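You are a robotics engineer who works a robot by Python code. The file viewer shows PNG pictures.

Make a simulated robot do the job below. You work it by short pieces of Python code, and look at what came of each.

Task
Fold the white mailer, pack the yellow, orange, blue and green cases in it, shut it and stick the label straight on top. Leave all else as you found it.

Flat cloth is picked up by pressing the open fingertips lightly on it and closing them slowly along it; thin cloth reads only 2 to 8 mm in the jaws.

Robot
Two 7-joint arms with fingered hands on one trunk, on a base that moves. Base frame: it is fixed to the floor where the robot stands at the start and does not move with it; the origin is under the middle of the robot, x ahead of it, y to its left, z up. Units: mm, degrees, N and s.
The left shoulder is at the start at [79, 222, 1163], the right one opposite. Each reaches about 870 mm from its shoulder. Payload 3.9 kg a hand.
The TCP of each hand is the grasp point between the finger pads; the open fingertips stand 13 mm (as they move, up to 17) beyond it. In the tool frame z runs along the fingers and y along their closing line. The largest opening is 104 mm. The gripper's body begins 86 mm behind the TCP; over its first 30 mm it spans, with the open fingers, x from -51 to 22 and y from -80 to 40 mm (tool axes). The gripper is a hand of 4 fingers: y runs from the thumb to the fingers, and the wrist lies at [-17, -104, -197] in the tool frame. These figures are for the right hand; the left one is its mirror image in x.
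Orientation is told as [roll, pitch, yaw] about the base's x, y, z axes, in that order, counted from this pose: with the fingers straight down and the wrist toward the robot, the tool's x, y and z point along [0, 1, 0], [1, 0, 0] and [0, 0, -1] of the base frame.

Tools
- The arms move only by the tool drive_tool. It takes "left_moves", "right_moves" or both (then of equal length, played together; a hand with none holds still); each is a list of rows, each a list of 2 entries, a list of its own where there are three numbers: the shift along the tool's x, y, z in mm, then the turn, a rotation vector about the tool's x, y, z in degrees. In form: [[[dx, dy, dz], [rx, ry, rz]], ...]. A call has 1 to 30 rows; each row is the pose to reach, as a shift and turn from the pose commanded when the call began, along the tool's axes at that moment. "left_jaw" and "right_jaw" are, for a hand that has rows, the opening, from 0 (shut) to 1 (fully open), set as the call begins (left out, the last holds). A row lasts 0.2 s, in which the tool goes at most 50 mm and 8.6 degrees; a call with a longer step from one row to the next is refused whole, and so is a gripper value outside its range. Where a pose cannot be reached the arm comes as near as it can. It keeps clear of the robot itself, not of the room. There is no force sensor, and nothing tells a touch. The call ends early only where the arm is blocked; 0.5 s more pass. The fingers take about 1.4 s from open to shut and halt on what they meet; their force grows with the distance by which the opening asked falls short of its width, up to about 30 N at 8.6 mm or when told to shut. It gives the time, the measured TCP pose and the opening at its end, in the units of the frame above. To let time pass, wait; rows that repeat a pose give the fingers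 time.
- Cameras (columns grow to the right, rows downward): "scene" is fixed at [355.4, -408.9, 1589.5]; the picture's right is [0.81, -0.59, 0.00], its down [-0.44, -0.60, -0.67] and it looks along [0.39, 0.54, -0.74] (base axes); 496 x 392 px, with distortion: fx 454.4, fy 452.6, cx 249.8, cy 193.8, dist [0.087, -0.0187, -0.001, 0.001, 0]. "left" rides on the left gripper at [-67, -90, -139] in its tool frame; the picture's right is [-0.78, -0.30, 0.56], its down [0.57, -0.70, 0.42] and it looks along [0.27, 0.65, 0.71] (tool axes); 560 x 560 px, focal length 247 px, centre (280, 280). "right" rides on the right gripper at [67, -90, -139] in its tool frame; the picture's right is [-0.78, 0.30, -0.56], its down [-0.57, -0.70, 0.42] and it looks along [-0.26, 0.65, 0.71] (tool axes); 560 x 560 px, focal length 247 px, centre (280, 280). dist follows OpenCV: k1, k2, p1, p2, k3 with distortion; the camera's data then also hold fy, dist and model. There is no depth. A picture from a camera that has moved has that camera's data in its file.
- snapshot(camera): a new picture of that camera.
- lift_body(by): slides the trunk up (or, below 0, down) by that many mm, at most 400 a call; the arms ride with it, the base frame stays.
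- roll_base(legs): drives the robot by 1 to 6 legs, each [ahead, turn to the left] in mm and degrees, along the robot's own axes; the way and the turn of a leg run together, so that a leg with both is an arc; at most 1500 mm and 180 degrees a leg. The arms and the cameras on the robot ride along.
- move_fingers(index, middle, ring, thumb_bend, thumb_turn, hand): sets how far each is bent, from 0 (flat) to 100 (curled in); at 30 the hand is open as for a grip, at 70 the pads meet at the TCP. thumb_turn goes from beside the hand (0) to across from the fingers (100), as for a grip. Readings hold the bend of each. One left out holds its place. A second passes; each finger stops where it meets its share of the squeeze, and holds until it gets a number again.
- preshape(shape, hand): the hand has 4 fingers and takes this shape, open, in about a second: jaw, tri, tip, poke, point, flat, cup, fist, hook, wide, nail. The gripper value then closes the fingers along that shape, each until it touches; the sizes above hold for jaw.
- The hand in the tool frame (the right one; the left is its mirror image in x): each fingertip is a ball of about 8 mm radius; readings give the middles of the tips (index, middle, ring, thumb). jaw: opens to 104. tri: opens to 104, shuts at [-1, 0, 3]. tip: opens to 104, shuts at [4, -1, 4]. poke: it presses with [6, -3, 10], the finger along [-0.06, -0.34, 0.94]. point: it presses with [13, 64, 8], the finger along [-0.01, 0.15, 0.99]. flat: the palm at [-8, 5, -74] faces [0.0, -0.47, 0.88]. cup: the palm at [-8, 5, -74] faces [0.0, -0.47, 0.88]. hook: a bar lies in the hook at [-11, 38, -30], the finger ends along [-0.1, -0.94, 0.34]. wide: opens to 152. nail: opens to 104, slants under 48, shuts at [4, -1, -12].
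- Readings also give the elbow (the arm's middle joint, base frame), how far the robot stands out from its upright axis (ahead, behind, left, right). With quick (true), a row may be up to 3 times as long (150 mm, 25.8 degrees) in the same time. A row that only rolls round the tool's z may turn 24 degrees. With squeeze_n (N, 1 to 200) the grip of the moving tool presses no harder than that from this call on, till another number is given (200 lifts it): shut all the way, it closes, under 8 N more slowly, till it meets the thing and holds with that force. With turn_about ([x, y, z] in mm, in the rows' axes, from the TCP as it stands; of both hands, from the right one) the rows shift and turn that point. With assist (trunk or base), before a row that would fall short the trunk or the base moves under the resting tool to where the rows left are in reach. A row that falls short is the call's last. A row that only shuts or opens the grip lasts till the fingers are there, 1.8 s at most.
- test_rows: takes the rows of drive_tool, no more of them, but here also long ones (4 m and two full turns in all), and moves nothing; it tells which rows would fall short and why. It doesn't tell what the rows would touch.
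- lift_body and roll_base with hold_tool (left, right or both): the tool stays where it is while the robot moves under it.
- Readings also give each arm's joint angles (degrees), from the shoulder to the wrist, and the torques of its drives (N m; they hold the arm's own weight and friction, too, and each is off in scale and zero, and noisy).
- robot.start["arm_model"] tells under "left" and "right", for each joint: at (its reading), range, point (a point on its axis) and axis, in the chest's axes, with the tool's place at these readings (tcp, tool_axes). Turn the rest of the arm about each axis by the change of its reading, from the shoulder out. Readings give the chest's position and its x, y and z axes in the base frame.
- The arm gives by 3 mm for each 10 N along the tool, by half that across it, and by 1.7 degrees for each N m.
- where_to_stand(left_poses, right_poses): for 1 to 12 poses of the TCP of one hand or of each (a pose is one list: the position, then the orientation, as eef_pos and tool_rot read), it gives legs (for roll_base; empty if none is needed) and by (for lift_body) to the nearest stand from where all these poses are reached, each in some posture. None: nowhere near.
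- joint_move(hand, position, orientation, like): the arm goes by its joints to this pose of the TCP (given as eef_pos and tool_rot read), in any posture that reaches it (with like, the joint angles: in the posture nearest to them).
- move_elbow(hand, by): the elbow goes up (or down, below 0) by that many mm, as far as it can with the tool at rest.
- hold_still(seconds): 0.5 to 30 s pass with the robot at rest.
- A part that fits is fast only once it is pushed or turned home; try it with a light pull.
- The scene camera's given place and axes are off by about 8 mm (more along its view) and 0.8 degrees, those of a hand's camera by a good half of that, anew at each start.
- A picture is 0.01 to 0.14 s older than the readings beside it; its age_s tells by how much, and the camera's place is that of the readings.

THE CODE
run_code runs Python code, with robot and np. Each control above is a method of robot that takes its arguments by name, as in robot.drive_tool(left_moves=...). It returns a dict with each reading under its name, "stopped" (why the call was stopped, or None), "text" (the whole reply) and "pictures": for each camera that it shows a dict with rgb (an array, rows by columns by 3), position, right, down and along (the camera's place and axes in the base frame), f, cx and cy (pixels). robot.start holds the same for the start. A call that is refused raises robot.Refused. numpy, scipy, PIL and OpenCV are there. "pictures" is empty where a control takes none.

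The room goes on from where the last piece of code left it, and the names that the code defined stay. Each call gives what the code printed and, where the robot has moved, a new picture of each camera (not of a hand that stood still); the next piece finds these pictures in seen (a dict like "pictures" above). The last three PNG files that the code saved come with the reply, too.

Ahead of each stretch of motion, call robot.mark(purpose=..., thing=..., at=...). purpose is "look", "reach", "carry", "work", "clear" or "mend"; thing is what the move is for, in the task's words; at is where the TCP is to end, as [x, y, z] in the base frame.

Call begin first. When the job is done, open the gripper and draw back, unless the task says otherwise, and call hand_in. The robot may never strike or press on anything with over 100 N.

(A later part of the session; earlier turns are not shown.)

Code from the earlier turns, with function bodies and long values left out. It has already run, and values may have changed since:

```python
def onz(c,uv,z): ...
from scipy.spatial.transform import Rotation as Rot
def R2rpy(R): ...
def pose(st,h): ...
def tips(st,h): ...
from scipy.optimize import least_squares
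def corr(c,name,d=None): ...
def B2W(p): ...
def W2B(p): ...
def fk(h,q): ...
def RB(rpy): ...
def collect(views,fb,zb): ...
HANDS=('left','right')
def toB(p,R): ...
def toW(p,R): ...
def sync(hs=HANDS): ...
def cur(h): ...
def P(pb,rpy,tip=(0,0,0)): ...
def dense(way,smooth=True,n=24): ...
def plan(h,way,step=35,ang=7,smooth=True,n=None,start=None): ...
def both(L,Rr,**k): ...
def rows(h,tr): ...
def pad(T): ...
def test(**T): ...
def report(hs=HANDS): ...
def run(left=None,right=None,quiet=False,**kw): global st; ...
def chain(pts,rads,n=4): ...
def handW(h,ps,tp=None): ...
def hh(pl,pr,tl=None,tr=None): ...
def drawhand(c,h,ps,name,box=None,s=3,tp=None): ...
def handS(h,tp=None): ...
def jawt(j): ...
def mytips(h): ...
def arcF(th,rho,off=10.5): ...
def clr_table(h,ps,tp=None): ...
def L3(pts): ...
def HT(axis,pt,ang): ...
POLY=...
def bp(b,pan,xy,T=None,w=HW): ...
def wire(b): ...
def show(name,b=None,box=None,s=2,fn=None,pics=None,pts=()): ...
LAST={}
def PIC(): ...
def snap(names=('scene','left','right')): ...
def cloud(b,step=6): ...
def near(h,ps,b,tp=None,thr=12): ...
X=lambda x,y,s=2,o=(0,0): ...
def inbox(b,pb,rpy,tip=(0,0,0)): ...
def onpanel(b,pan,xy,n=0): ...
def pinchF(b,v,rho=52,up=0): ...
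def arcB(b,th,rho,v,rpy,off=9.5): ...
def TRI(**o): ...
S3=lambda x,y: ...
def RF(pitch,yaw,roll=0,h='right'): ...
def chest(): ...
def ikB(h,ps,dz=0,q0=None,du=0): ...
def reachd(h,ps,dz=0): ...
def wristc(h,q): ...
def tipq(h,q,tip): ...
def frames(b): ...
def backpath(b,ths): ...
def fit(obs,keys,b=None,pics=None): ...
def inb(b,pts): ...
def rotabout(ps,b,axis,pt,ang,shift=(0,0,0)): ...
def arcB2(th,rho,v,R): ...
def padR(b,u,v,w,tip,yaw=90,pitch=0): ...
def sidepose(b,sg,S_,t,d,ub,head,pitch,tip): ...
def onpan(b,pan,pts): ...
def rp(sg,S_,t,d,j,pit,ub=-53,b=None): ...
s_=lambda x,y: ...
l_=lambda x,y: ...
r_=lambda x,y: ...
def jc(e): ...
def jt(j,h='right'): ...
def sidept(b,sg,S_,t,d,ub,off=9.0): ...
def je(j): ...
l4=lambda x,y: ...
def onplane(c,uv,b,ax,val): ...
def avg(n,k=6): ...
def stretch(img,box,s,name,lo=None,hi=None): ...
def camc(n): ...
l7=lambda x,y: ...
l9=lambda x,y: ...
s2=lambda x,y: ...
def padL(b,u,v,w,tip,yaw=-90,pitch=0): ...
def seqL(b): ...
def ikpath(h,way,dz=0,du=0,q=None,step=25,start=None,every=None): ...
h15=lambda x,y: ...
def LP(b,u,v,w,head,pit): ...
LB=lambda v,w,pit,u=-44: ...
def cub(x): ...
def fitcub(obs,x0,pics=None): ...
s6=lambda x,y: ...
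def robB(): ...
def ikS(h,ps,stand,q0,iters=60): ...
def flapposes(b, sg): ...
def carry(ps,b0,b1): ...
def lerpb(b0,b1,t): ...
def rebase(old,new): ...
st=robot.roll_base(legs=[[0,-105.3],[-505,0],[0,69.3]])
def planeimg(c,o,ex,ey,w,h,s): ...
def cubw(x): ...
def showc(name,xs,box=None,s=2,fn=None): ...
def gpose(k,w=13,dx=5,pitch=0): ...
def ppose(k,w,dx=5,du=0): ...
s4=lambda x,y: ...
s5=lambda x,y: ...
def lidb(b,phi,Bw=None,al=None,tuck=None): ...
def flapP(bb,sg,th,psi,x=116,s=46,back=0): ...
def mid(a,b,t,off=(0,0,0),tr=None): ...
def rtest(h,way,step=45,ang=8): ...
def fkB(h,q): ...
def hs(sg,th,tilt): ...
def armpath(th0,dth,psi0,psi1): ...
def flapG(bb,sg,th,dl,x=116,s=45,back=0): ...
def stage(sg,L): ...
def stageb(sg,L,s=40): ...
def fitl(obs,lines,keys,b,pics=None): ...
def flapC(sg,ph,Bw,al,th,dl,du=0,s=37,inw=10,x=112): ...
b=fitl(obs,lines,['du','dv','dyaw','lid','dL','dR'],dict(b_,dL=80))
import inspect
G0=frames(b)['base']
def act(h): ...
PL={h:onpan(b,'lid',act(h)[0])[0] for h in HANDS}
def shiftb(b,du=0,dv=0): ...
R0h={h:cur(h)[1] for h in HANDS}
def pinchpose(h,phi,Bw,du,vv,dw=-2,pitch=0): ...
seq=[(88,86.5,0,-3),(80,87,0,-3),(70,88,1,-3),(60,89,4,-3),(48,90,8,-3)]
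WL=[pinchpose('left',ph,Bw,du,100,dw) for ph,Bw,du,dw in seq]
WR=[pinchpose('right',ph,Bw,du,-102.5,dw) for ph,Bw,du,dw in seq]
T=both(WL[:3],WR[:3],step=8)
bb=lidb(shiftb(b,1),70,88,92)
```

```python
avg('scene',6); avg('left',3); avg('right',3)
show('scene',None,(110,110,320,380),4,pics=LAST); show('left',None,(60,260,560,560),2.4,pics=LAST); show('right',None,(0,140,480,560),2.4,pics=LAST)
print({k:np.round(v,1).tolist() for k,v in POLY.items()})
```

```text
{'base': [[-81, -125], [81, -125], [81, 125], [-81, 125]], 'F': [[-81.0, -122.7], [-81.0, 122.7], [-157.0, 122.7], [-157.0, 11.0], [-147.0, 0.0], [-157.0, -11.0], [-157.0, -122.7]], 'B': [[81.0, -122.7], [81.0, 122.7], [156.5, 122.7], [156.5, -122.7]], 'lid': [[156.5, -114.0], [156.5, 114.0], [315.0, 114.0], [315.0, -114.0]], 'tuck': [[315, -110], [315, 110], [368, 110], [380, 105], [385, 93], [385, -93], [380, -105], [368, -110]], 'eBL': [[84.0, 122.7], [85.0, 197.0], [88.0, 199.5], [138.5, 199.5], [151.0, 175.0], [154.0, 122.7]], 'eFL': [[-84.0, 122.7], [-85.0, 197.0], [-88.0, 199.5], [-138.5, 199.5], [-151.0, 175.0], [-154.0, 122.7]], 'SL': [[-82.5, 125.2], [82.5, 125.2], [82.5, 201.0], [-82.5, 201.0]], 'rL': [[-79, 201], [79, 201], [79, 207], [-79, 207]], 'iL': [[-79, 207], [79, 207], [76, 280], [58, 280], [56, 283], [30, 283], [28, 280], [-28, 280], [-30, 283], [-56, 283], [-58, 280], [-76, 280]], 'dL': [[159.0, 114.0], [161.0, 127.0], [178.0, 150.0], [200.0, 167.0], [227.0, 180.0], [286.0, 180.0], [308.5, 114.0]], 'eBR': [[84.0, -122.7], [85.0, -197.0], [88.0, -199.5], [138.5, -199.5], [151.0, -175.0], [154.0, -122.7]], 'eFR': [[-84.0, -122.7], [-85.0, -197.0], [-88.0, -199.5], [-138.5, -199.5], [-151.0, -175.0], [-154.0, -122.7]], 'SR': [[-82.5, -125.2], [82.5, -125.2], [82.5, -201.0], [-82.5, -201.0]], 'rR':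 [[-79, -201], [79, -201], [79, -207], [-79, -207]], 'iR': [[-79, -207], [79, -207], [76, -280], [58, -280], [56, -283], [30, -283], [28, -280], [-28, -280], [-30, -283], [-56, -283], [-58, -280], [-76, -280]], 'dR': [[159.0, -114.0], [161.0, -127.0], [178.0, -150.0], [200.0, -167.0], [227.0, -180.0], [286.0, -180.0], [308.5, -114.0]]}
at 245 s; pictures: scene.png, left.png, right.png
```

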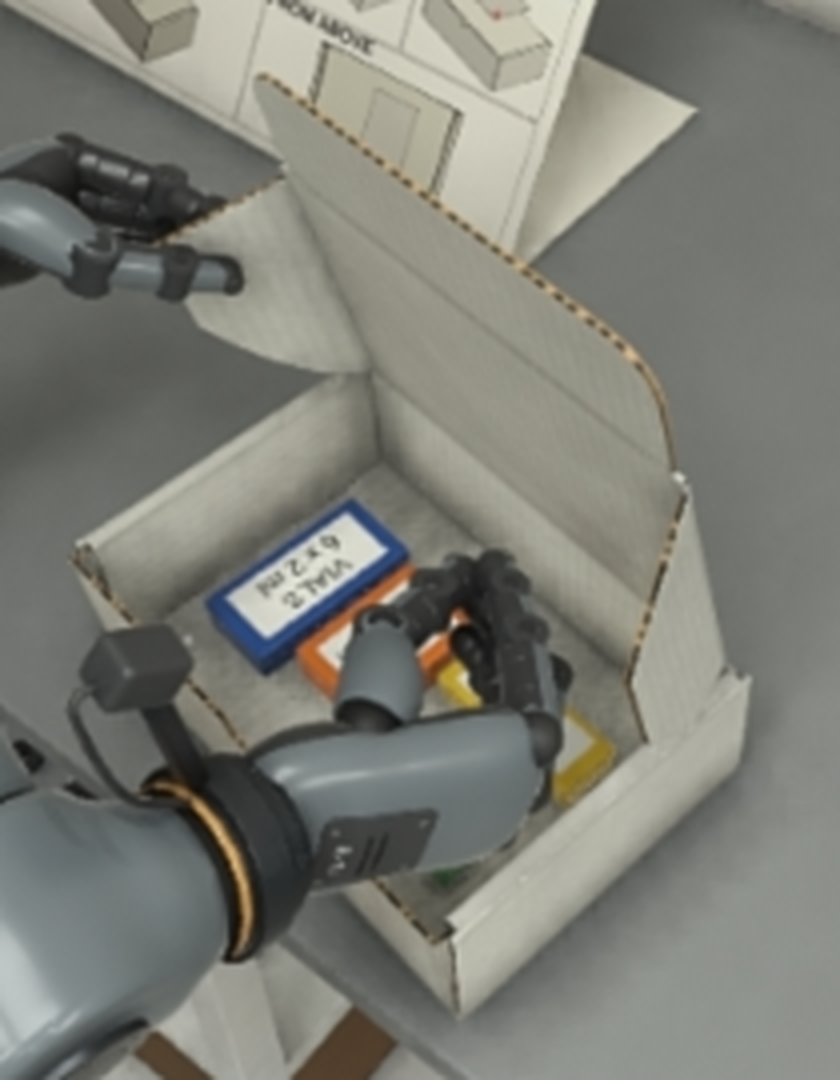

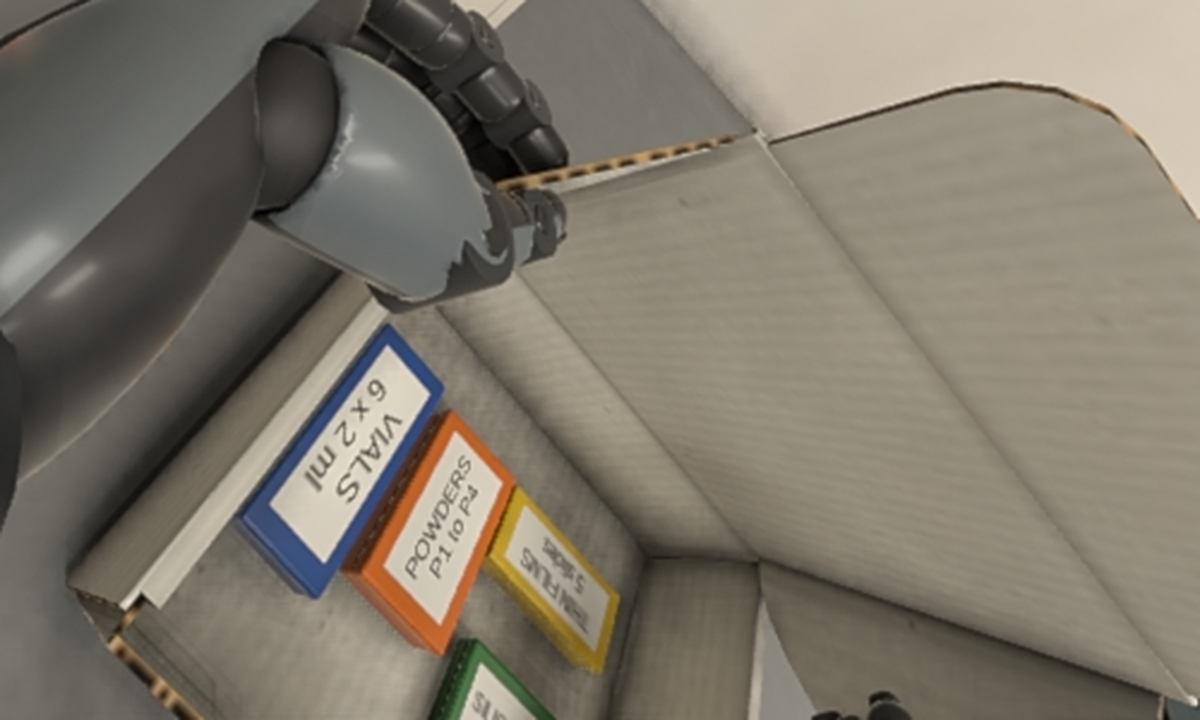

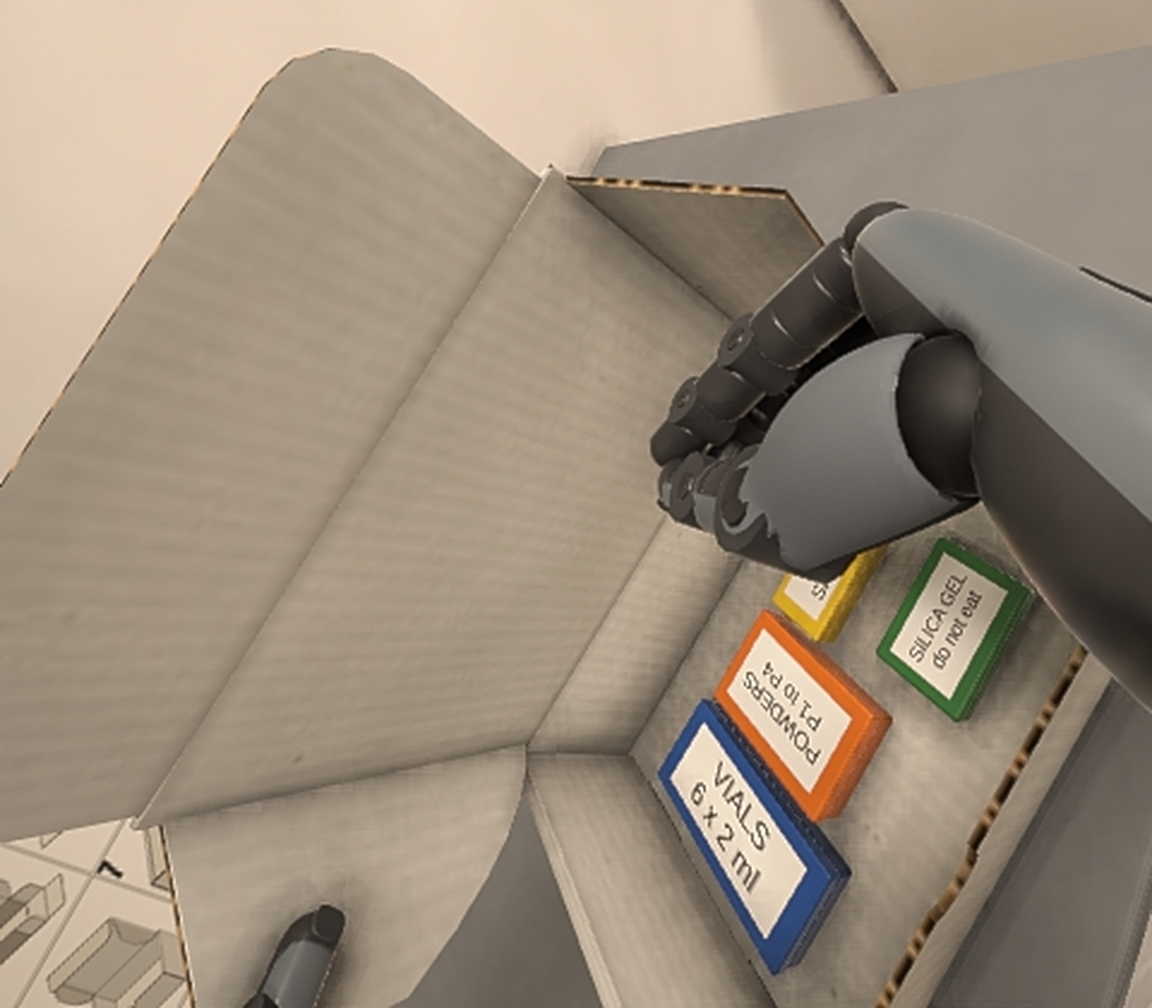

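```python
S=lambda x,y:(110+x/4-.4,110+y/4-.4); L_=lambda x,y:(60+x/2.4-.3,260+y/2.4-.3); R_=lambda x,y:(x/2.4-.3,140+y/2.4-.3)
obs=[('scene','SR',(-82.5,-125.2),S(460,1017)),('scene','SR',(82.5,-125.2),S(742,762)),('scene','SR',(-82.5,-201),S(452,925)),('scene','SR',(82.5,-201),S(748,678)),('scene','SL',(-82.5,201),S(72,552)),
('scene','lid',(315,114),S(285,168)),('scene','lid',(315,-114),S(683,476)),('scene','dR',(286,-180),S(630,683)),('scene','base',(80,118),S(383,462)),
('right','lid',(315,-114),R_(550,168)),('right','lid',(315,114),R_(133,826)),('right','dR',(286,-180),R_(787,192)),('right','base',(80,118),R_(632,755)),
('left','lid',(315,114),L_(757,131)),('left','lid',(315,-114),L_(1192,700)),('left','base',(80,-118),L_(648,558)),('left','SL',(-82.5,125.2),L_(70,578)),('left','SL',(-82.5,201),L_(125,607))]
lines=[('left','dL',(308.5,114),(286,180),L_(520,183)),('right','dL',(308.5,114),(286,180),R_(188,1000)),('scene','dL',(308.5,114),(286,180),S(165,240))]
b0=dict(b); b=fitl(obs,lines,['du','dv','dyaw','B','lid','dL','dR'],lidb(shiftb(b,0,-30),75,88,60))
b2=fitl(obs,lines,['du','dv','dyaw','B','lid','dL','dR','roll','pitch'],b)
show('scene',b,(110,110,320,380),4,pics=LAST); show('left',b,(60,260,560,560),2.4,pics=LAST); show('right',b,(0,140,480,560),2.4,pics=LAST)
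for h in HANDS: print(h,inb(b,act(h)[0]))
print(onpan(b,'dL',W2B(tips(st,'left'))).round(1))
```

```text
{'du': -23.9, 'dv': 72.6, 'dyaw': -9.2, 'B': 94.0, 'lid': 7.7, 'dL': 56.7, 'dR': 70.6} phi 78.3 res [0.5 1.4 3.  1.1 2.6 0.9 1.9 4.4 0.7 5.1 0.4 1.3 2.7 0.7 2.3 6.1 3.3 1.3 0.1 0.2 0.3]
{'du': -23.6, 'dv': 72.0, 'dyaw': -9.3, 'B': 89.6, 'lid': 13.6, 'dL': 56.9, 'dR': 70.1, 'roll': -0.2, 'pitch': 0.5} phi 76.8 res [0.6 0.8 3.1 1.6 2.5 1.2 1.4 3.5 1.2 5.5 0.7 1.  3.1 0.3 0.6 5.5 2.3 0.8 0.4 1.6 0.2]
left [[ 25.8 141.4 173.9]]
right [[ -5.9 -60.  162.3]]
[[266.4 148.3 -10.5]
 [246.8 151.9  -8.8]
 [231.3 164.4  -8.8]
 [264.6 154.6   6.1]]
at 245 s; pictures: scene.png, left.png, right.png
```

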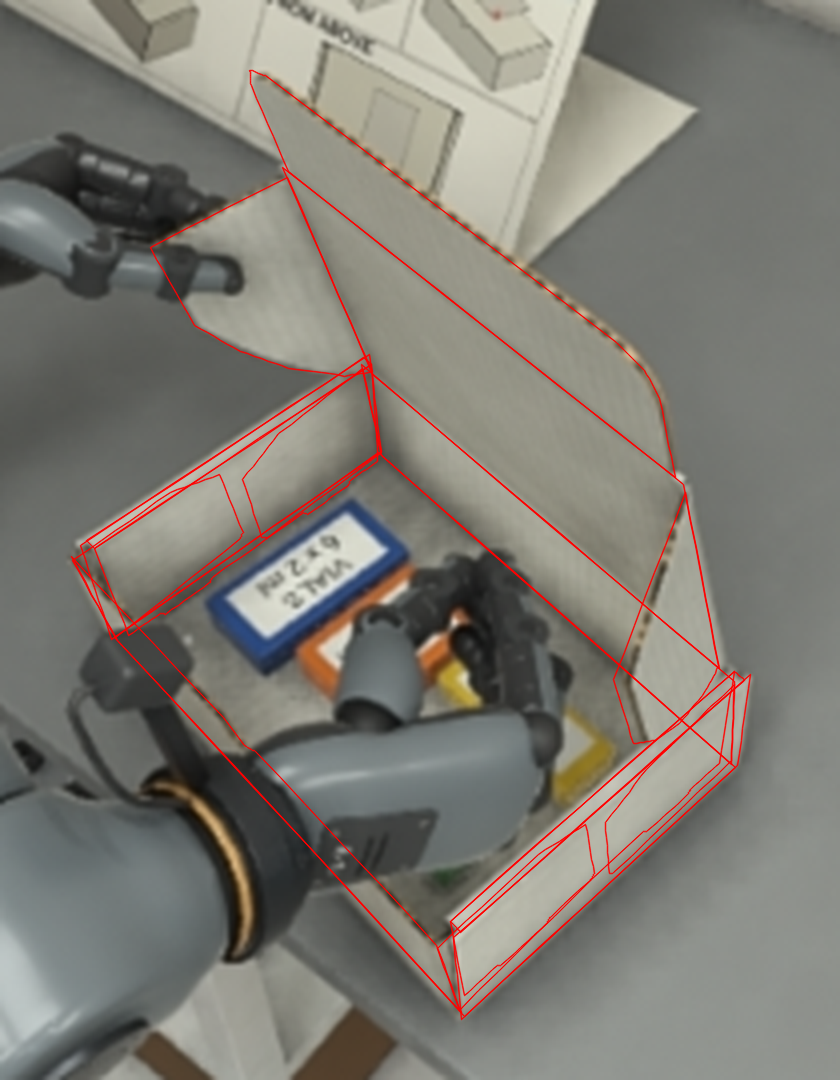

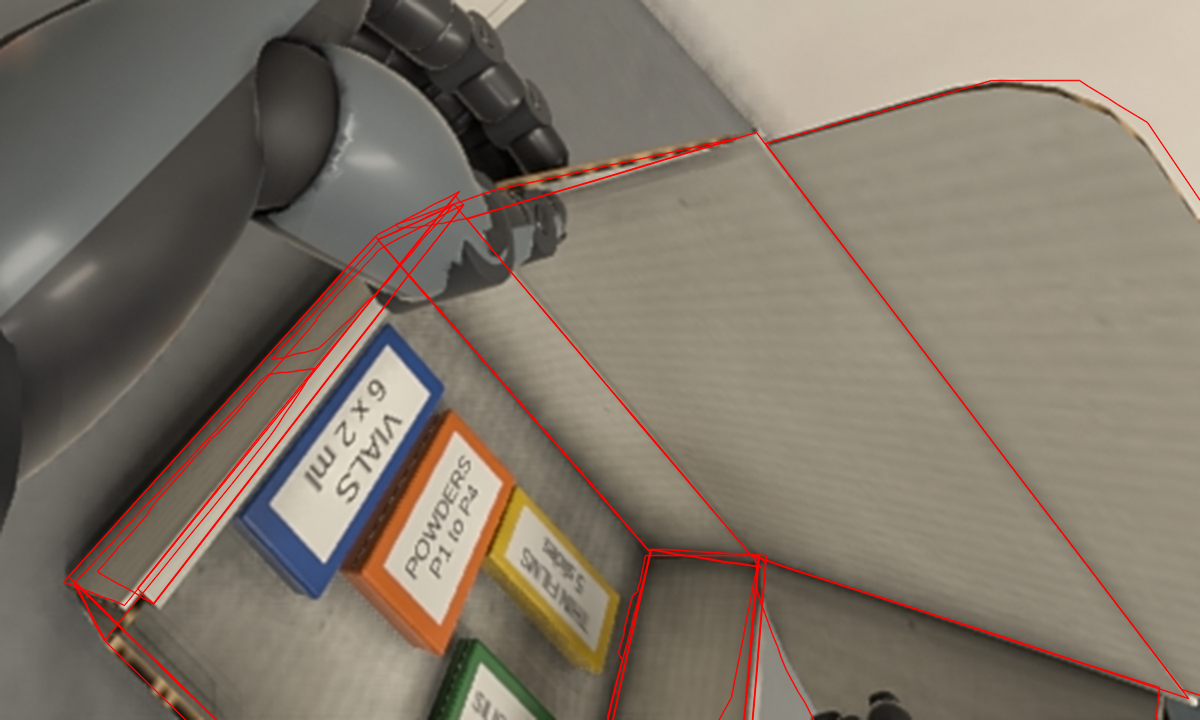

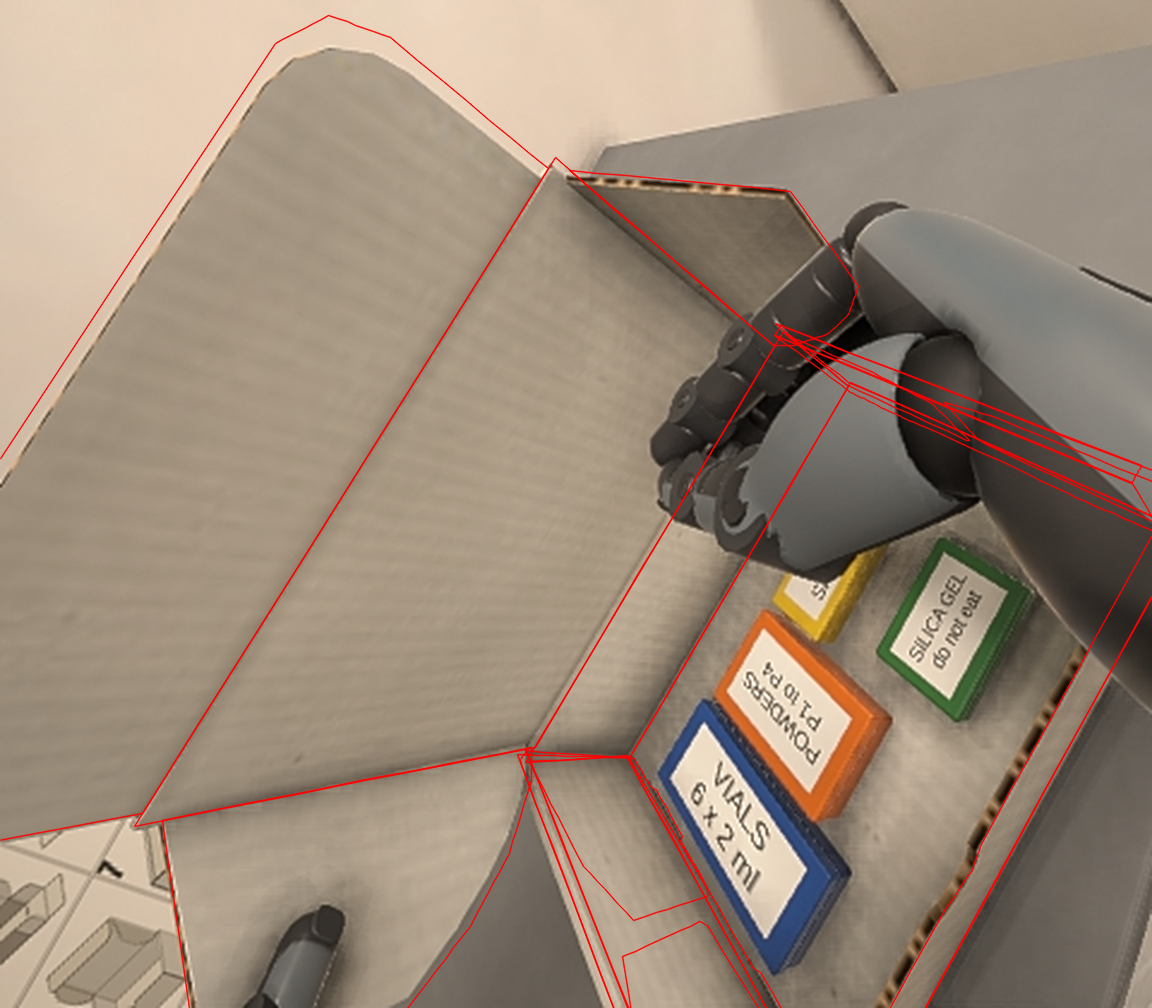

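```python
b['B']=91.0; b=fitl(obs,lines,['du','dv','dyaw','lid','dL','dR'],b); BA=dict(b); BOX=dict(b); G0=frames(b)['base']
for h in HANDS:
    R=G0[:3,:3].T@act(h)[1]; print(h,'z',R[:,2].round(2),'y',R[:,1].round(2),'x',R[:,0].round(2),R2rpy(R))
print(robot.start['arm_model']['left'])
print(st['right_fingertips'],st['left_fingertips'])
```

```text
{'du': -24.1, 'dv': 72.9, 'dyaw': -9.2, 'lid': 11.9, 'dL': 56.8, 'dR': 69.5} phi 77.1 res [0.4 1.6 3.  1.1 2.5 0.8 1.9 3.1 0.5 4.5 1.2 1.5 2.4 1.6 4.1 6.1 4.  1.4 0.5 2.3 0.2]
left z [ 0.6 -0.8 -0.2] y [ 0.7  0.7 -0.3] x [-0.4  0.  -0.9] [-74.9  15.2  43.2]
right z [ 0.7  0.6 -0.2] y [ 0.6 -0.8 -0.3] x [ 0.4 -0.1  0.9] [ 75.3  16.5 -54.4]
{'at': [25.38, 6.63, -15.98, 127.99, -0.22, -115.02, 23.7], 'range': [[-66.0, 170.0], [-23.0, 147.0], [-147.0, 147.0], [2.0, 144.0], [-164.0, 164.0], [-115.0, 115.0], [-172.0, 172.0]], 'point': [[69.8, 153.6, 0.1], [78.6, 222.5, 2.0], [115.2, 230.1, -76.3], [225.7, 236.1, -248.4], [295.7, 191.2, -171.7], [410.0, 163.2, 37.2], [443.1, 163.2, -6.7]], 'axis': [[0.0, -0.9554, -0.2955], [0.9034, -0.1266, 0.4096], [-0.4215, -0.0874, 0.9026], [-0.3242, -0.9151, -0.24], [-0.408, 0.3641, -0.8372], [-0.3209, -0.9157, -0.2419], [-0.6019, 0.0, 0.7986]], 'slides': [False, False, False, False, False, False, False], 'tcp': [514.5, 146.4, -159.3], 'tool_axes': [[-0.0001, 1.0, -0.0001], [1.0, 0.0001, 0.0001], [0.0001, -0.0001, -1.0]]}
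[[7.3, 3.5, 3.6], [-11.5, 2.8, 2.9], [-30.2, 2.6, -0.3], [0.8, -8.2, 1.4]] [[-7.0, 3.1, 1.5], [11.6, 8.8, 6.2], [30.4, 12.9, 1.0], [2.2, -12.1, 2.1]]
at 245 s; pictures: none, as the robot has not moved
```

```python
def rotb(R,axis,ang): return Rot.from_rotvec(G0[:3,axis]*np.radians(ang)).as_matrix()@R
pl,Rl=cur('left')
for dy,dp in [(0,0),(10,0),(20,0),(0,8),(10,8),(20,8)]:
    R=rotb(rotb(Rl,2,dy),1,dp)
    print(dy,dp,ikpath('left',[(pl+G0[:3,:3]@[-5,-35,4],R),(pl+G0[:3,:3]@[-45,-35,-45],R)]))
```

```text
0 0 [([-7, -7, -38, 97, -68, -56, 159], 0, [-303, 594, 174]), ([-18, -13, -36, 92, -84, -46, 169], 0, [-361, 598, 187])]
10 0 [([-2, -9, -40, 91, -72, -68, 168], 0, [-291, 571, 176]), ([-17, -20, -36, 88, -88, -55, 169], 16, [-371, 568, 197])]
20 0 [([-3, -20, -35, 85, -82, -72, 169], 12, [-322, 532, 192]), ([-36, -20, -44, 83, -121, -67, 169], 224, [-438, 604, 225])]
0 8 [([-4, -8, -39, 101, -56, -63, 152], 0, [-296, 585, 174]), ([-12, -9, -41, 96, -66, -57, 161], 0, [-330, 603, 177])]
10 8 [([0, -11, -40, 94, -62, -73, 161], 0, [-288, 561, 178]), ([-8, -11, -43, 90, -70, -69, 169], 0, [-321, 579, 179])]
20 8 [([5, -13, -40, 87, -65, -84, 168], 0, [-277, 534, 185]), ([-8, -20, -39, 85, -77, -74, 169], 14, [-340, 544, 193])]
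at 245 s; pictures: none, as the robot has not moved
```

```python
def family(h,ps,j,vals,q0=None):
    p,R=toW(*ps); c,A=chest(); p=A.T@(p-c); R=A.T@R; q=np.array(st[h+'_joint angles'] if q0 is None else q0,float); out=[]
    for v in vals:
        def f(x):
            qq=np.insert(x,j,v); pp,RR,pts,axs=fk(h,qq); return np.r_[p-pp,200*Rot.from_matrix(R@RR.T).as_rotvec()]
        s=least_squares(f,np.delete(q,j)); q=np.insert(s.x,j,v); pts=fk(h,q)[2]
        print(q.round().astype(int).tolist(),round(np.linalg.norm(s.fun),1),W2B(pts[3]@A.T+c).round())
for dy,dp in [(0,0),(12,4)]:
    R=rotb(rotb(Rl,2,dy),1,dp); print(dy,dp)
    family('left',(pl+G0[:3,:3]@[-45,-35,-45],R),6,[170,160,150,140,130])
    family('left',(pl+G0[:3,:3]@[-45,-35,-45],R),1,[0,10,20,30,40,50,60])
```

```text
0 0
[-14, -9, -39, 92, -80, -51, 170] 0.0 [-338.  608.  179.]
[-27, -25, -31, 94, -90, -35, 160] 11.1 [-409.  566.  215.]
[-33, -34, -29, 96, -90, -27, 150] 21.6 [-437.  539.  243.]
[-42, -44, -28, 97, -90, -17, 140] 29.0 [-457.  507.  279.]
[-54, -54, -31, 97, -90, -5, 130] 32.7 [-465.  471.  322.]
[-7, 0, -46, 93, -71, -60, 173] 0.0 [-287.  624.  169.]
[3, 10, -55, 94, -60, -71, 179] 0.0 [-221.  633.  171.]
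[16, 20, -68, 97, -47, -83, 188] 0.0 [-144.  627.  193.]
[51, 30, -100, 103, -15, -99, 215] 0.2 [-22. 559. 298.]
[51, 40, -100, 111, -17, -90, 214] 34.0 [ -1. 600. 320.]
[51, 50, -100, 118, -19, -80, 214] 67.2 [ 13. 640. 347.]
[52, 60, -101, 124, -20, -70, 213] 100.3 [ 19. 680. 379.]
12 4
[-18, -24, -35, 87, -90, -56, 170] 5.1 [-383.  552.  206.]
[-24, -31, -33, 90, -90, -50, 160] 21.9 [-409.  537.  225.]
[-31, -38, -32, 93, -90, -41, 150] 36.8 [-434.  517.  252.]
[-42, -47, -32, 96, -90, -30, 140] 48.7 [-455.  491.  290.]
[-60, -58, -40, 97, -89, -16, 130] 56.7 [-464.  457.  339.]
[4, 0, -53, 88, -61, -82, 179] 0.0 [-248.  590.  172.]
[16, 10, -64, 91, -46, -93, 188] 0.0 [-174.  589.  184.]
[36, 20, -83, 95, -22, -105, 204] 0.0 [-83. 562. 236.]
[56, 30, -101, 107, -1, -104, 222] 22.9 [-12. 543. 320.]
[56, 40, -101, 115, -4, -95, 220] 56.4 [  8. 585. 340.]
[56, 50, -101, 122, -6, -86, 219] 89.1 [ 21. 627. 365.]
[57, 60, -101, 128, -8, -76, 218] 121.1 [ 25. 669. 393.]
at 245 s; pictures: none, as the robot has not moved
```

```python
TH=np.array(st['right_fingertips'][3])
def pitchR(R,a): return Rot.from_rotvec([0,a,0],degrees=True).as_matrix()@R
def RR_(th,pt): return pitchR(hs(-1,th,0),pt)
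def thumbon(bb,x,s,R,push=0):
    T=frames(bb)['dR']; p=bp(bb,'dR',(156.5+x,-(114+s)))-T[:3,2]*9.5+G0[:3,1]*push
    return P(p,G0[:3,:3]@R,TH)
Rr=RR_(58,20); print(Rr.round(2))
wt=thumbon(b,113,20,Rr,-3)
WRa=[inbox(b,(-38,-70,172),RR_(40,18)),inbox(b,(-42,-140,180),RR_(48,20)),inbox(b,(0,-158,182),Rr),wt]
tr=plan('right',WRa,step=20)
for ps in tr: print(inb(b,ps[0]).round(),near('right',ps,b,mytips('right'),15))
rtest('right',WRa)
bb=dict(b,dL=93,dR=98); w2=thumbon(bb,113,20,Rr,0); print(inb(b,w2[0]),near('right',w2,bb,mytips('right'),15))
for ph in (68,58): 
    bb=lidb(dict(b,dL=93,dR=98),ph,91); w2=thumbon(bb,113,20,Rr,0); print(inb(b,w2[0]),near('right',w2,bb,mytips('right'),15))
```

```text
[[ 0.3  0.8  0.5]
 [ 0.  -0.5  0.8]
 [ 0.9 -0.3 -0.2]]
[[-15. -63. 166.]] {}
[[-33. -67. 170.]] {}
[[-42. -81. 175.]] {}
[[-44. -99. 177.]] {}
[[ -44. -118.  178.]] {}
[[ -43. -136.  180.]] {}
[[ -32. -150.  181.]] {'idx-dR': 11}
[[ -15. -157.  182.]] {'mid-dR': 13, 'thumb-dR': 9, 'idx-dR': 10}
[[   3. -157.  182.]] {'mid-dR': 12, 'ring-dR': 13, 'thumb-dR': 7}
[[  21. -153.  182.]] {'mid-dR': 14, 'ring-dR': 12, 'thumb-dR': 8}
[[  38. -144.  181.]] {'mid-dR': 11, 'ring-dR': 10, 'thumb-dR': 5, 'idx-dR': 15}
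[[  45. -138.  180.]] {'idx-lid': 14, 'mid-dR': 8, 'ring-dR': 7, 'thumb-dR': 2, 'idx-dR': 12}
6 every row is in reach
[[  39.4 -126.   178.8]] {'mid-lid': 13, 'thumb-lid': 13, 'idx-lid': 4, 'mid-dR': 5, 'ring-dR': 9, 'thumb-dR': 1, 'idx-dR': 3}
[[  23.4 -126.   170.3]] {'thumb-lid': 13, 'idx-lid': 5, 'mid-dR': 5, 'ring-dR': 10, 'thumb-dR': 1, 'idx-dR': 3}
[[   7.5 -126.   158.1]] {'thumb-lid': 13, 'idx-lid': 5, 'mid-dR': 6, 'ring-dR': 10, 'thumb-dR': 1, 'idx-dR': 3}
at 245 s; pictures: scene
```

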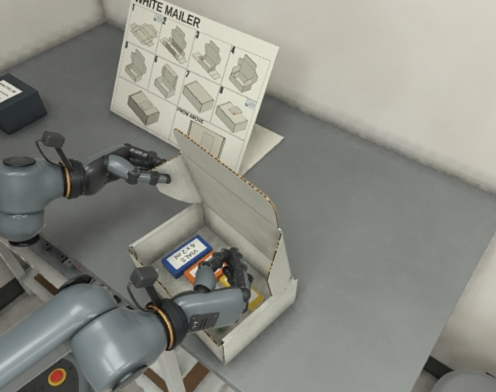

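```python
WRa=[inbox(b,(-40,-72,172),RR_(40,18)),inbox(b,(-45,-145,180),RR_(48,20)),inbox(b,(-2,-164,182),Rr),wt]
robot.mark(purpose='mend',thing='right side flap of the white mailer',at=B2W(wt[0]).tolist())
run(right=plan('right',WRa,step=28),right_jaw=0,squeeze_n=20)
snap()
show('scene',b,(110,110,320,380),4,pics=LAST); show('right',b,None,2,pics=LAST)
print(onpan(b,'dR',W2B(tips(st,'right'))).round(1))
```

```text
right tcp [ -1.  -71.3 177.9] rpy [ 79.3  16.8 -42.5] err [ 1.  -0.6 -2.2] [ 0.1 -0.2  0.2] w 0.1 q [ 28.  34. -11.  73.  96. -49.  35.] elb [-482.   62.  263.]
    tips [[6.1, -71.3, 183.1], [-1.1, -70.3, 165.8], [-10.2, -71.7, 149.0], [-3.6, -66.8, 178.6]] bend [71.0, 72.0, 72.0, 70.0, 100.0]
[[ 266.6 -124.2  -20.4]
 [ 251.3 -134.6  -16.8]
 [ 236.9 -147.1  -15.1]
 [ 264.5 -133.6  -13.8]]
at 249 s; pictures: scene, right, scene.png, right.png
```

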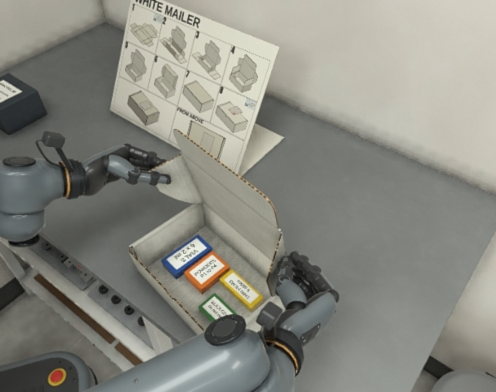

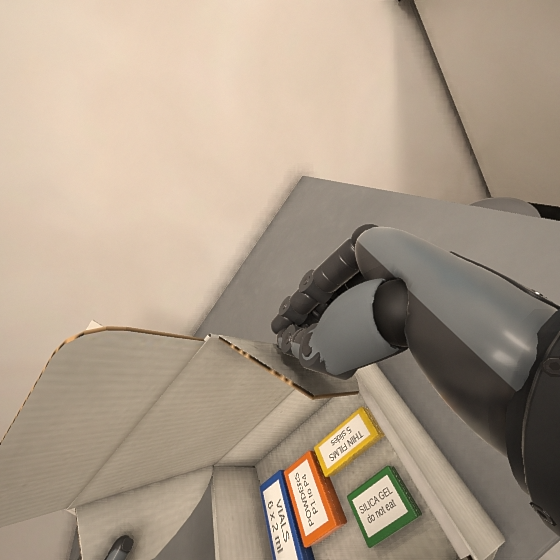

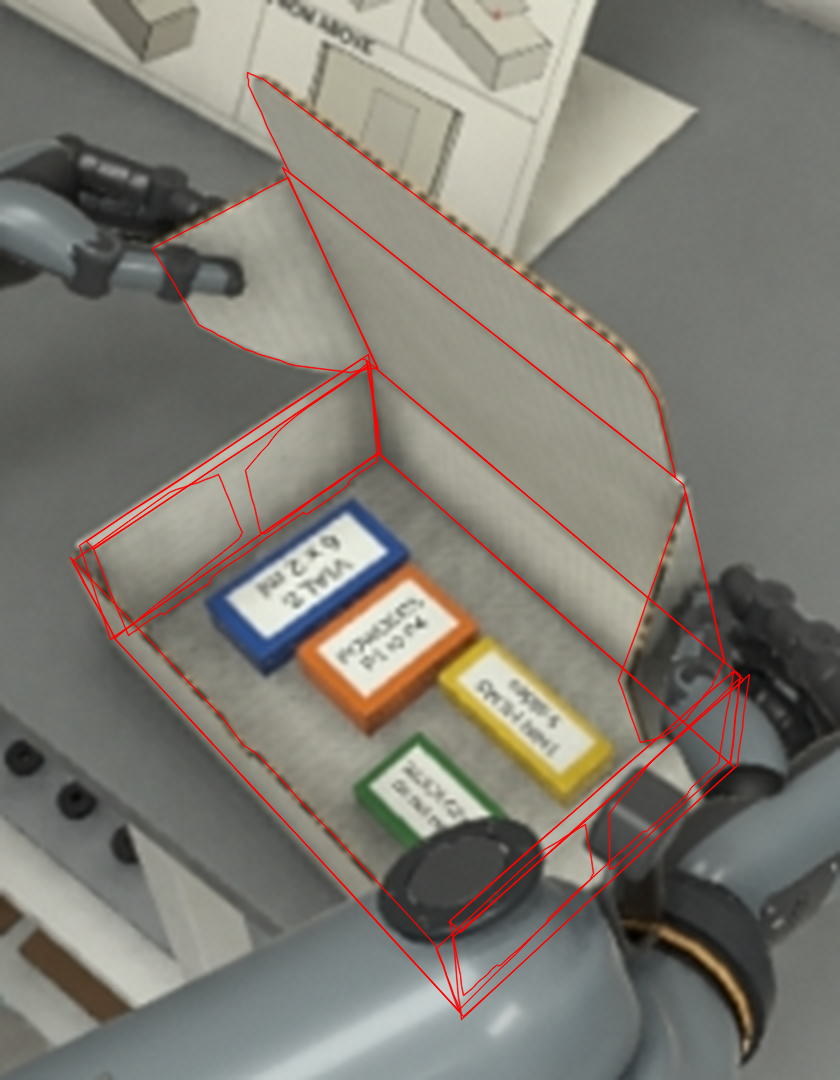

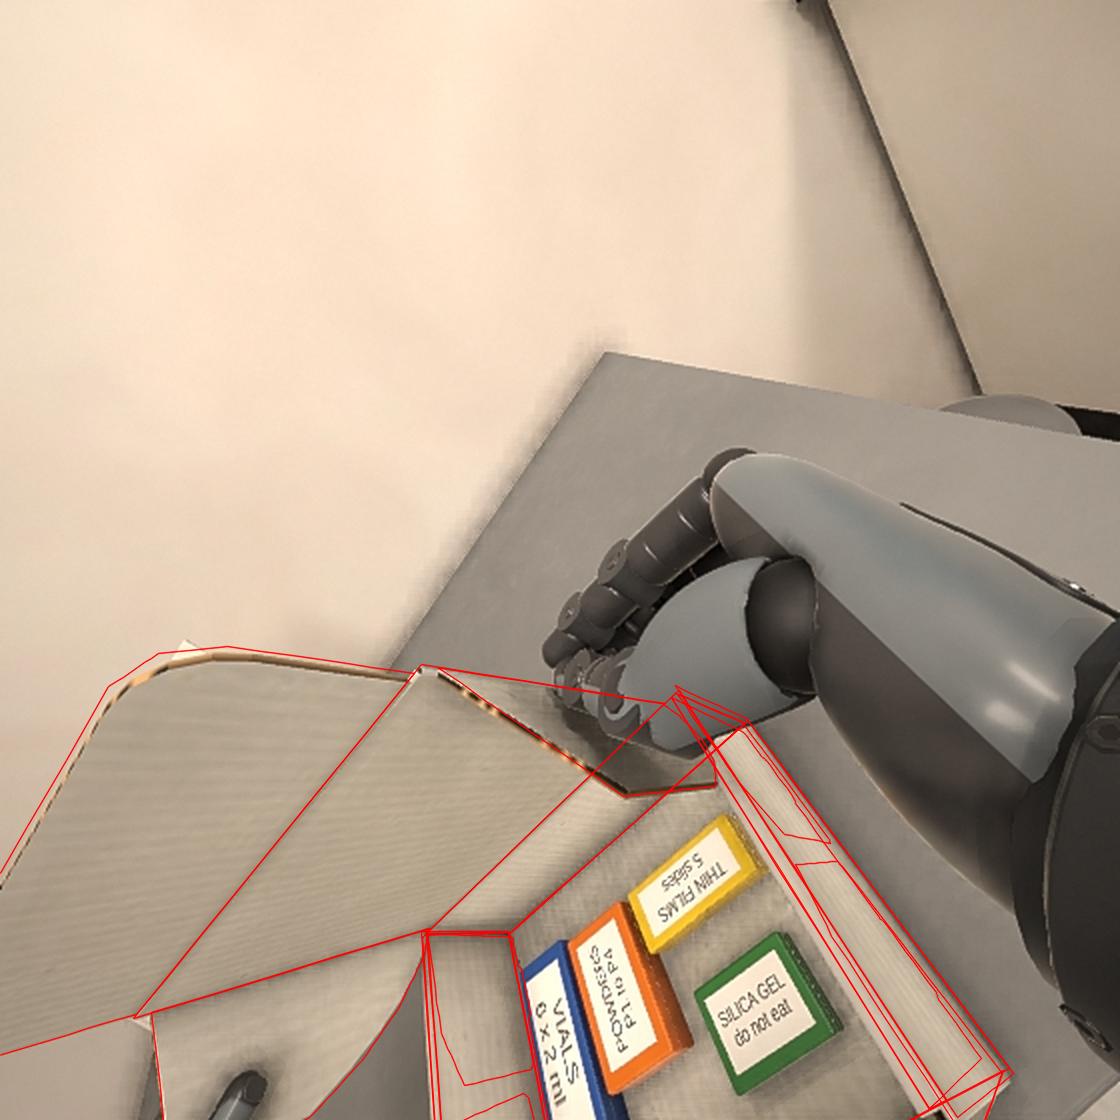

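```python
R2=lambda x,y:(x/2-.25,y/2-.25)
for nm,a,c in [('yel BR',(727,815),(612,750)),('yel FR',(762,866),(568,790)),('yel FL',(652,950),(440,678)),('grn BR',(777,933),(0,0)),('grn BL',(696,990),(418,733)),('grn FL',(742,1093),(355,790)),('org FR',(671,1055),(366,712))]:
    if c==(0,0): continue
    try:
        r=TRI([('right',R2(*a)),('scene',S(*c))]); print(nm,inb(b,r[0] if isinstance(r,tuple) else r).round(1))
    except Exception as e: print(e); break
```

```text
TRI() takes 0 positional arguments but 1 was given
at 249 s; pictures: none, as the robot has not moved
```

```python
for nm,a,c in [('yel BR',(727,815),(612,750)),('yel FR',(762,866),(568,790)),('yel FL',(652,950),(440,678)),('grn BL',(696,990),(418,733)),('grn FL',(742,1093),(355,790)),('org FR',(671,1055),(366,712))]:
    r=TRI(right=R2(*a),scene=S(*c)); print(nm,inb(b,r[0]).round(1),r[1])
for nm,a,c in [('blue BL',(388,325),(357,498)),('blue FL',(240,518),(205,603))]:
    r=TRI(left=L_(*a),scene=S(*c)); print(nm,inb(b,r[0]).round(1),r[1])
```

```text
yel BR [[  26.4 -100.9   50.5]] [0.3, 0.3]
yel FR [[  2.5 -99.7  44.3]] [0.7, 0.7]
yel FL [[  8.3 -10.2  23. ]] [0.8, 0.8]
grn BL [[-13.7 -19.3  11.9]] [0.6, 0.6]
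grn FL [[-53.1 -23.5  16.1]] [0.6, 0.6]
org FR [[-32.4  -8.2  37. ]] [0.1, 0.1]
blue BL [[44.2 94.9 22.1]] [1.2, 1.2]
blue FL [[-44.7  96.3  22.5]] [0.0, 0.0]
at 249 s; pictures: none, as the robot has not moved
```

```python
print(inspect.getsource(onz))
for w in (14,18,22):
    print(w,[ (nm,inb(b,onz('right',R2(*a),w))[0,:2].round().tolist()) for nm,a in [('yel BR',(727,815)),('yel FR',(762,866)),('grn BR',(777,933)),('grn FR',(832,1020)),('grn FL',(742,1093))]])
```

```text
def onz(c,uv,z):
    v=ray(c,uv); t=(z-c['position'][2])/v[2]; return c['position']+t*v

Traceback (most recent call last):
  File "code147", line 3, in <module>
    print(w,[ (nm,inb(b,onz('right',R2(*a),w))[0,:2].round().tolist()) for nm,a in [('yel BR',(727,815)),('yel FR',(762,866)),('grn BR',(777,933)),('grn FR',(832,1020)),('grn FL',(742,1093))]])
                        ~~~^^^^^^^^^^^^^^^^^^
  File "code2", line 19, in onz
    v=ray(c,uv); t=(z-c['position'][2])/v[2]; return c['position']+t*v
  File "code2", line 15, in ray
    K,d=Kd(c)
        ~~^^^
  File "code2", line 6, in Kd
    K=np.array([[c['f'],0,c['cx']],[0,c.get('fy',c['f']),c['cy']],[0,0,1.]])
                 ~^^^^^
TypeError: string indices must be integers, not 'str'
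at 249 s; pictures: none, as the robot has not moved
```

```python
def onw(n,uv,w): return W2B(onz(corr(LAST[n],n),uv,B2W(np.array([0,0,w]))[2]))
for w in (14,18,22):
    print(w,[ (nm,inb(b,onw('right',R2(*a),w))[0,:2].round().tolist()) for nm,a in [('yel BR',(727,815)),('yel FR',(762,866)),('grn BR',(777,933)),('grn FR',(832,1020)),('grn FL',(742,1093))]])
```

```text
14 [('yel BR', [41.0, -86.0]), ('yel FR', [11.0, -88.0]), ('grn BR', [-14.0, -76.0]), ('grn FR', [-48.0, -79.0]), ('grn FL', [-53.0, -21.0])]
18 [('yel BR', [39.0, -87.0]), ('yel FR', [10.0, -90.0]), ('grn BR', [-15.0, -78.0]), ('grn FR', [-49.0, -80.0]), ('grn FL', [-53.0, -24.0])]
22 [('yel BR', [38.0, -89.0]), ('yel FR', [9.0, -91.0]), ('grn BR', [-16.0, -80.0]), ('grn FR', [-49.0, -82.0]), ('grn FL', [-53.0, -27.0])]
at 249 s; pictures: none, as the robot has not moved
```

```python
pf=onpan(b,'dL',act('left')[0])[0]; print(pf)
def leftflap(al,ph,give,du=0,dw=0,dy=0,dp=0):
    bb=lidb(shiftb(b,du),ph,91); bb['dL']=al
    p=(frames(bb)['dL']@np.r_[pf,1])[:3]+G0[:3,:3]@np.array([0,-give,dw])
    return p,rotb(rotb(Rl,2,dy),1,dp)
WL=[leftflap(62,78,4,1,0,1,1),leftflap(78,78,9,3,0,3,2),leftflap(93,78,12,5,0,5,3)]
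def rightflap(al,ph,give,du=0,dw=0,x=110):
    bb=lidb(shiftb(b,du),ph,91); bb['dR']=al; p,R=thumbon(bb,x,20,Rr,give); return p+[0,0,dw],R
WR=[rightflap(80,78,2,0,1),rightflap(92,78,4,0,1),rightflap(98,78,5,0,1)]
for l,r in zip(WL,WR): print(inb(b,l[0]).round(1),inb(b,r[0]).round(1))
print(inb(b,cur('left')[0]),inb(b,cur('right')[0]))
print(ikpath('left',WL))
robot.mark(purpose='work',thing='side flaps of the white mailer',at=B2W(WL[-1][0]).tolist())
run(left=[WL[0],mid(WL[0],WL[1],.5),WL[1],mid(WL[1],WL[2],.5),WL[2]],right=[WR[0],mid(WR[0],WR[1],.5),WR[1],mid(WR[1],WR[2],.5),WR[2]])
snap(); bb=dict(lidb(b,78,91),dL=92,dR=98)
show('scene',bb,(110,110,320,380),4,pics=LAST); show('left',bb,None,2,pics=LAST); show('right',bb,None,2,pics=LAST)
for h in HANDS: print(h,inb(b,act(h)[0]))
```

```text
[263.4 154.5  -4.9]
[[ 26.1 134.  174. ]] [[  44.7 -130.2  178.2]]
[[ 22.9 119.  172.9]] [[  42.5 -124.1  177.8]]
[[ 22.6 105.6 172.4]] [[  41.7 -121.   177.6]]
[[ 25.1 139.2 167.6]] [[  44.9 -138.2  180.1]]
[([-9, -4, -38, 102, -64, -57, 157], 0, [-301, 614, 171]), ([-7, -7, -38, 99, -66, -59, 159], 0, [-305, 595, 174]), ([-4, -9, -39, 96, -66, -64, 161], 0, [-297, 580, 175])]
left tcp [ 18.3 183.  175.3] rpy [-72.3  16.8  41.3] err [3.2 9.6 2.9] [ 0.7 -0.9  1.9] w 5.2 q [  1.  -2. -43.  97. -61. -72. 164.] elb [-257.  593.  171.]
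    tips [[28.1, 184.3, 178.0], [28.1, 186.4, 158.6], [16.3, 191.8, 142.8], [8.5, 171.8, 176.8]] bend [70.0, 62.0, 66.0, 65.0, 100.0]
right tcp [ -3.6 -61.2 179. ] rpy [ 79.2  16.6 -43.4] err [-1.3 -8.   1.4] [-0.1 -0.3 -0.6] w 0.1 q [ 26.  34. -12.  77.  94. -47.  37.] elb [-493.   66.  257.]
    tips [[5.7, -61.6, 183.2], [-2.3, -59.8, 167.0], [-10.7, -61.9, 150.0], [-6.5, -56.9, 179.5]] bend [68.0, 71.0, 71.0, 72.0, 100.0]
left [[ 24.3 115.5 175.3]]
right [[  41.7 -129.1  179. ]]
at 250 s; pictures: scene, right, left, scene.png, left.png, right.png
```

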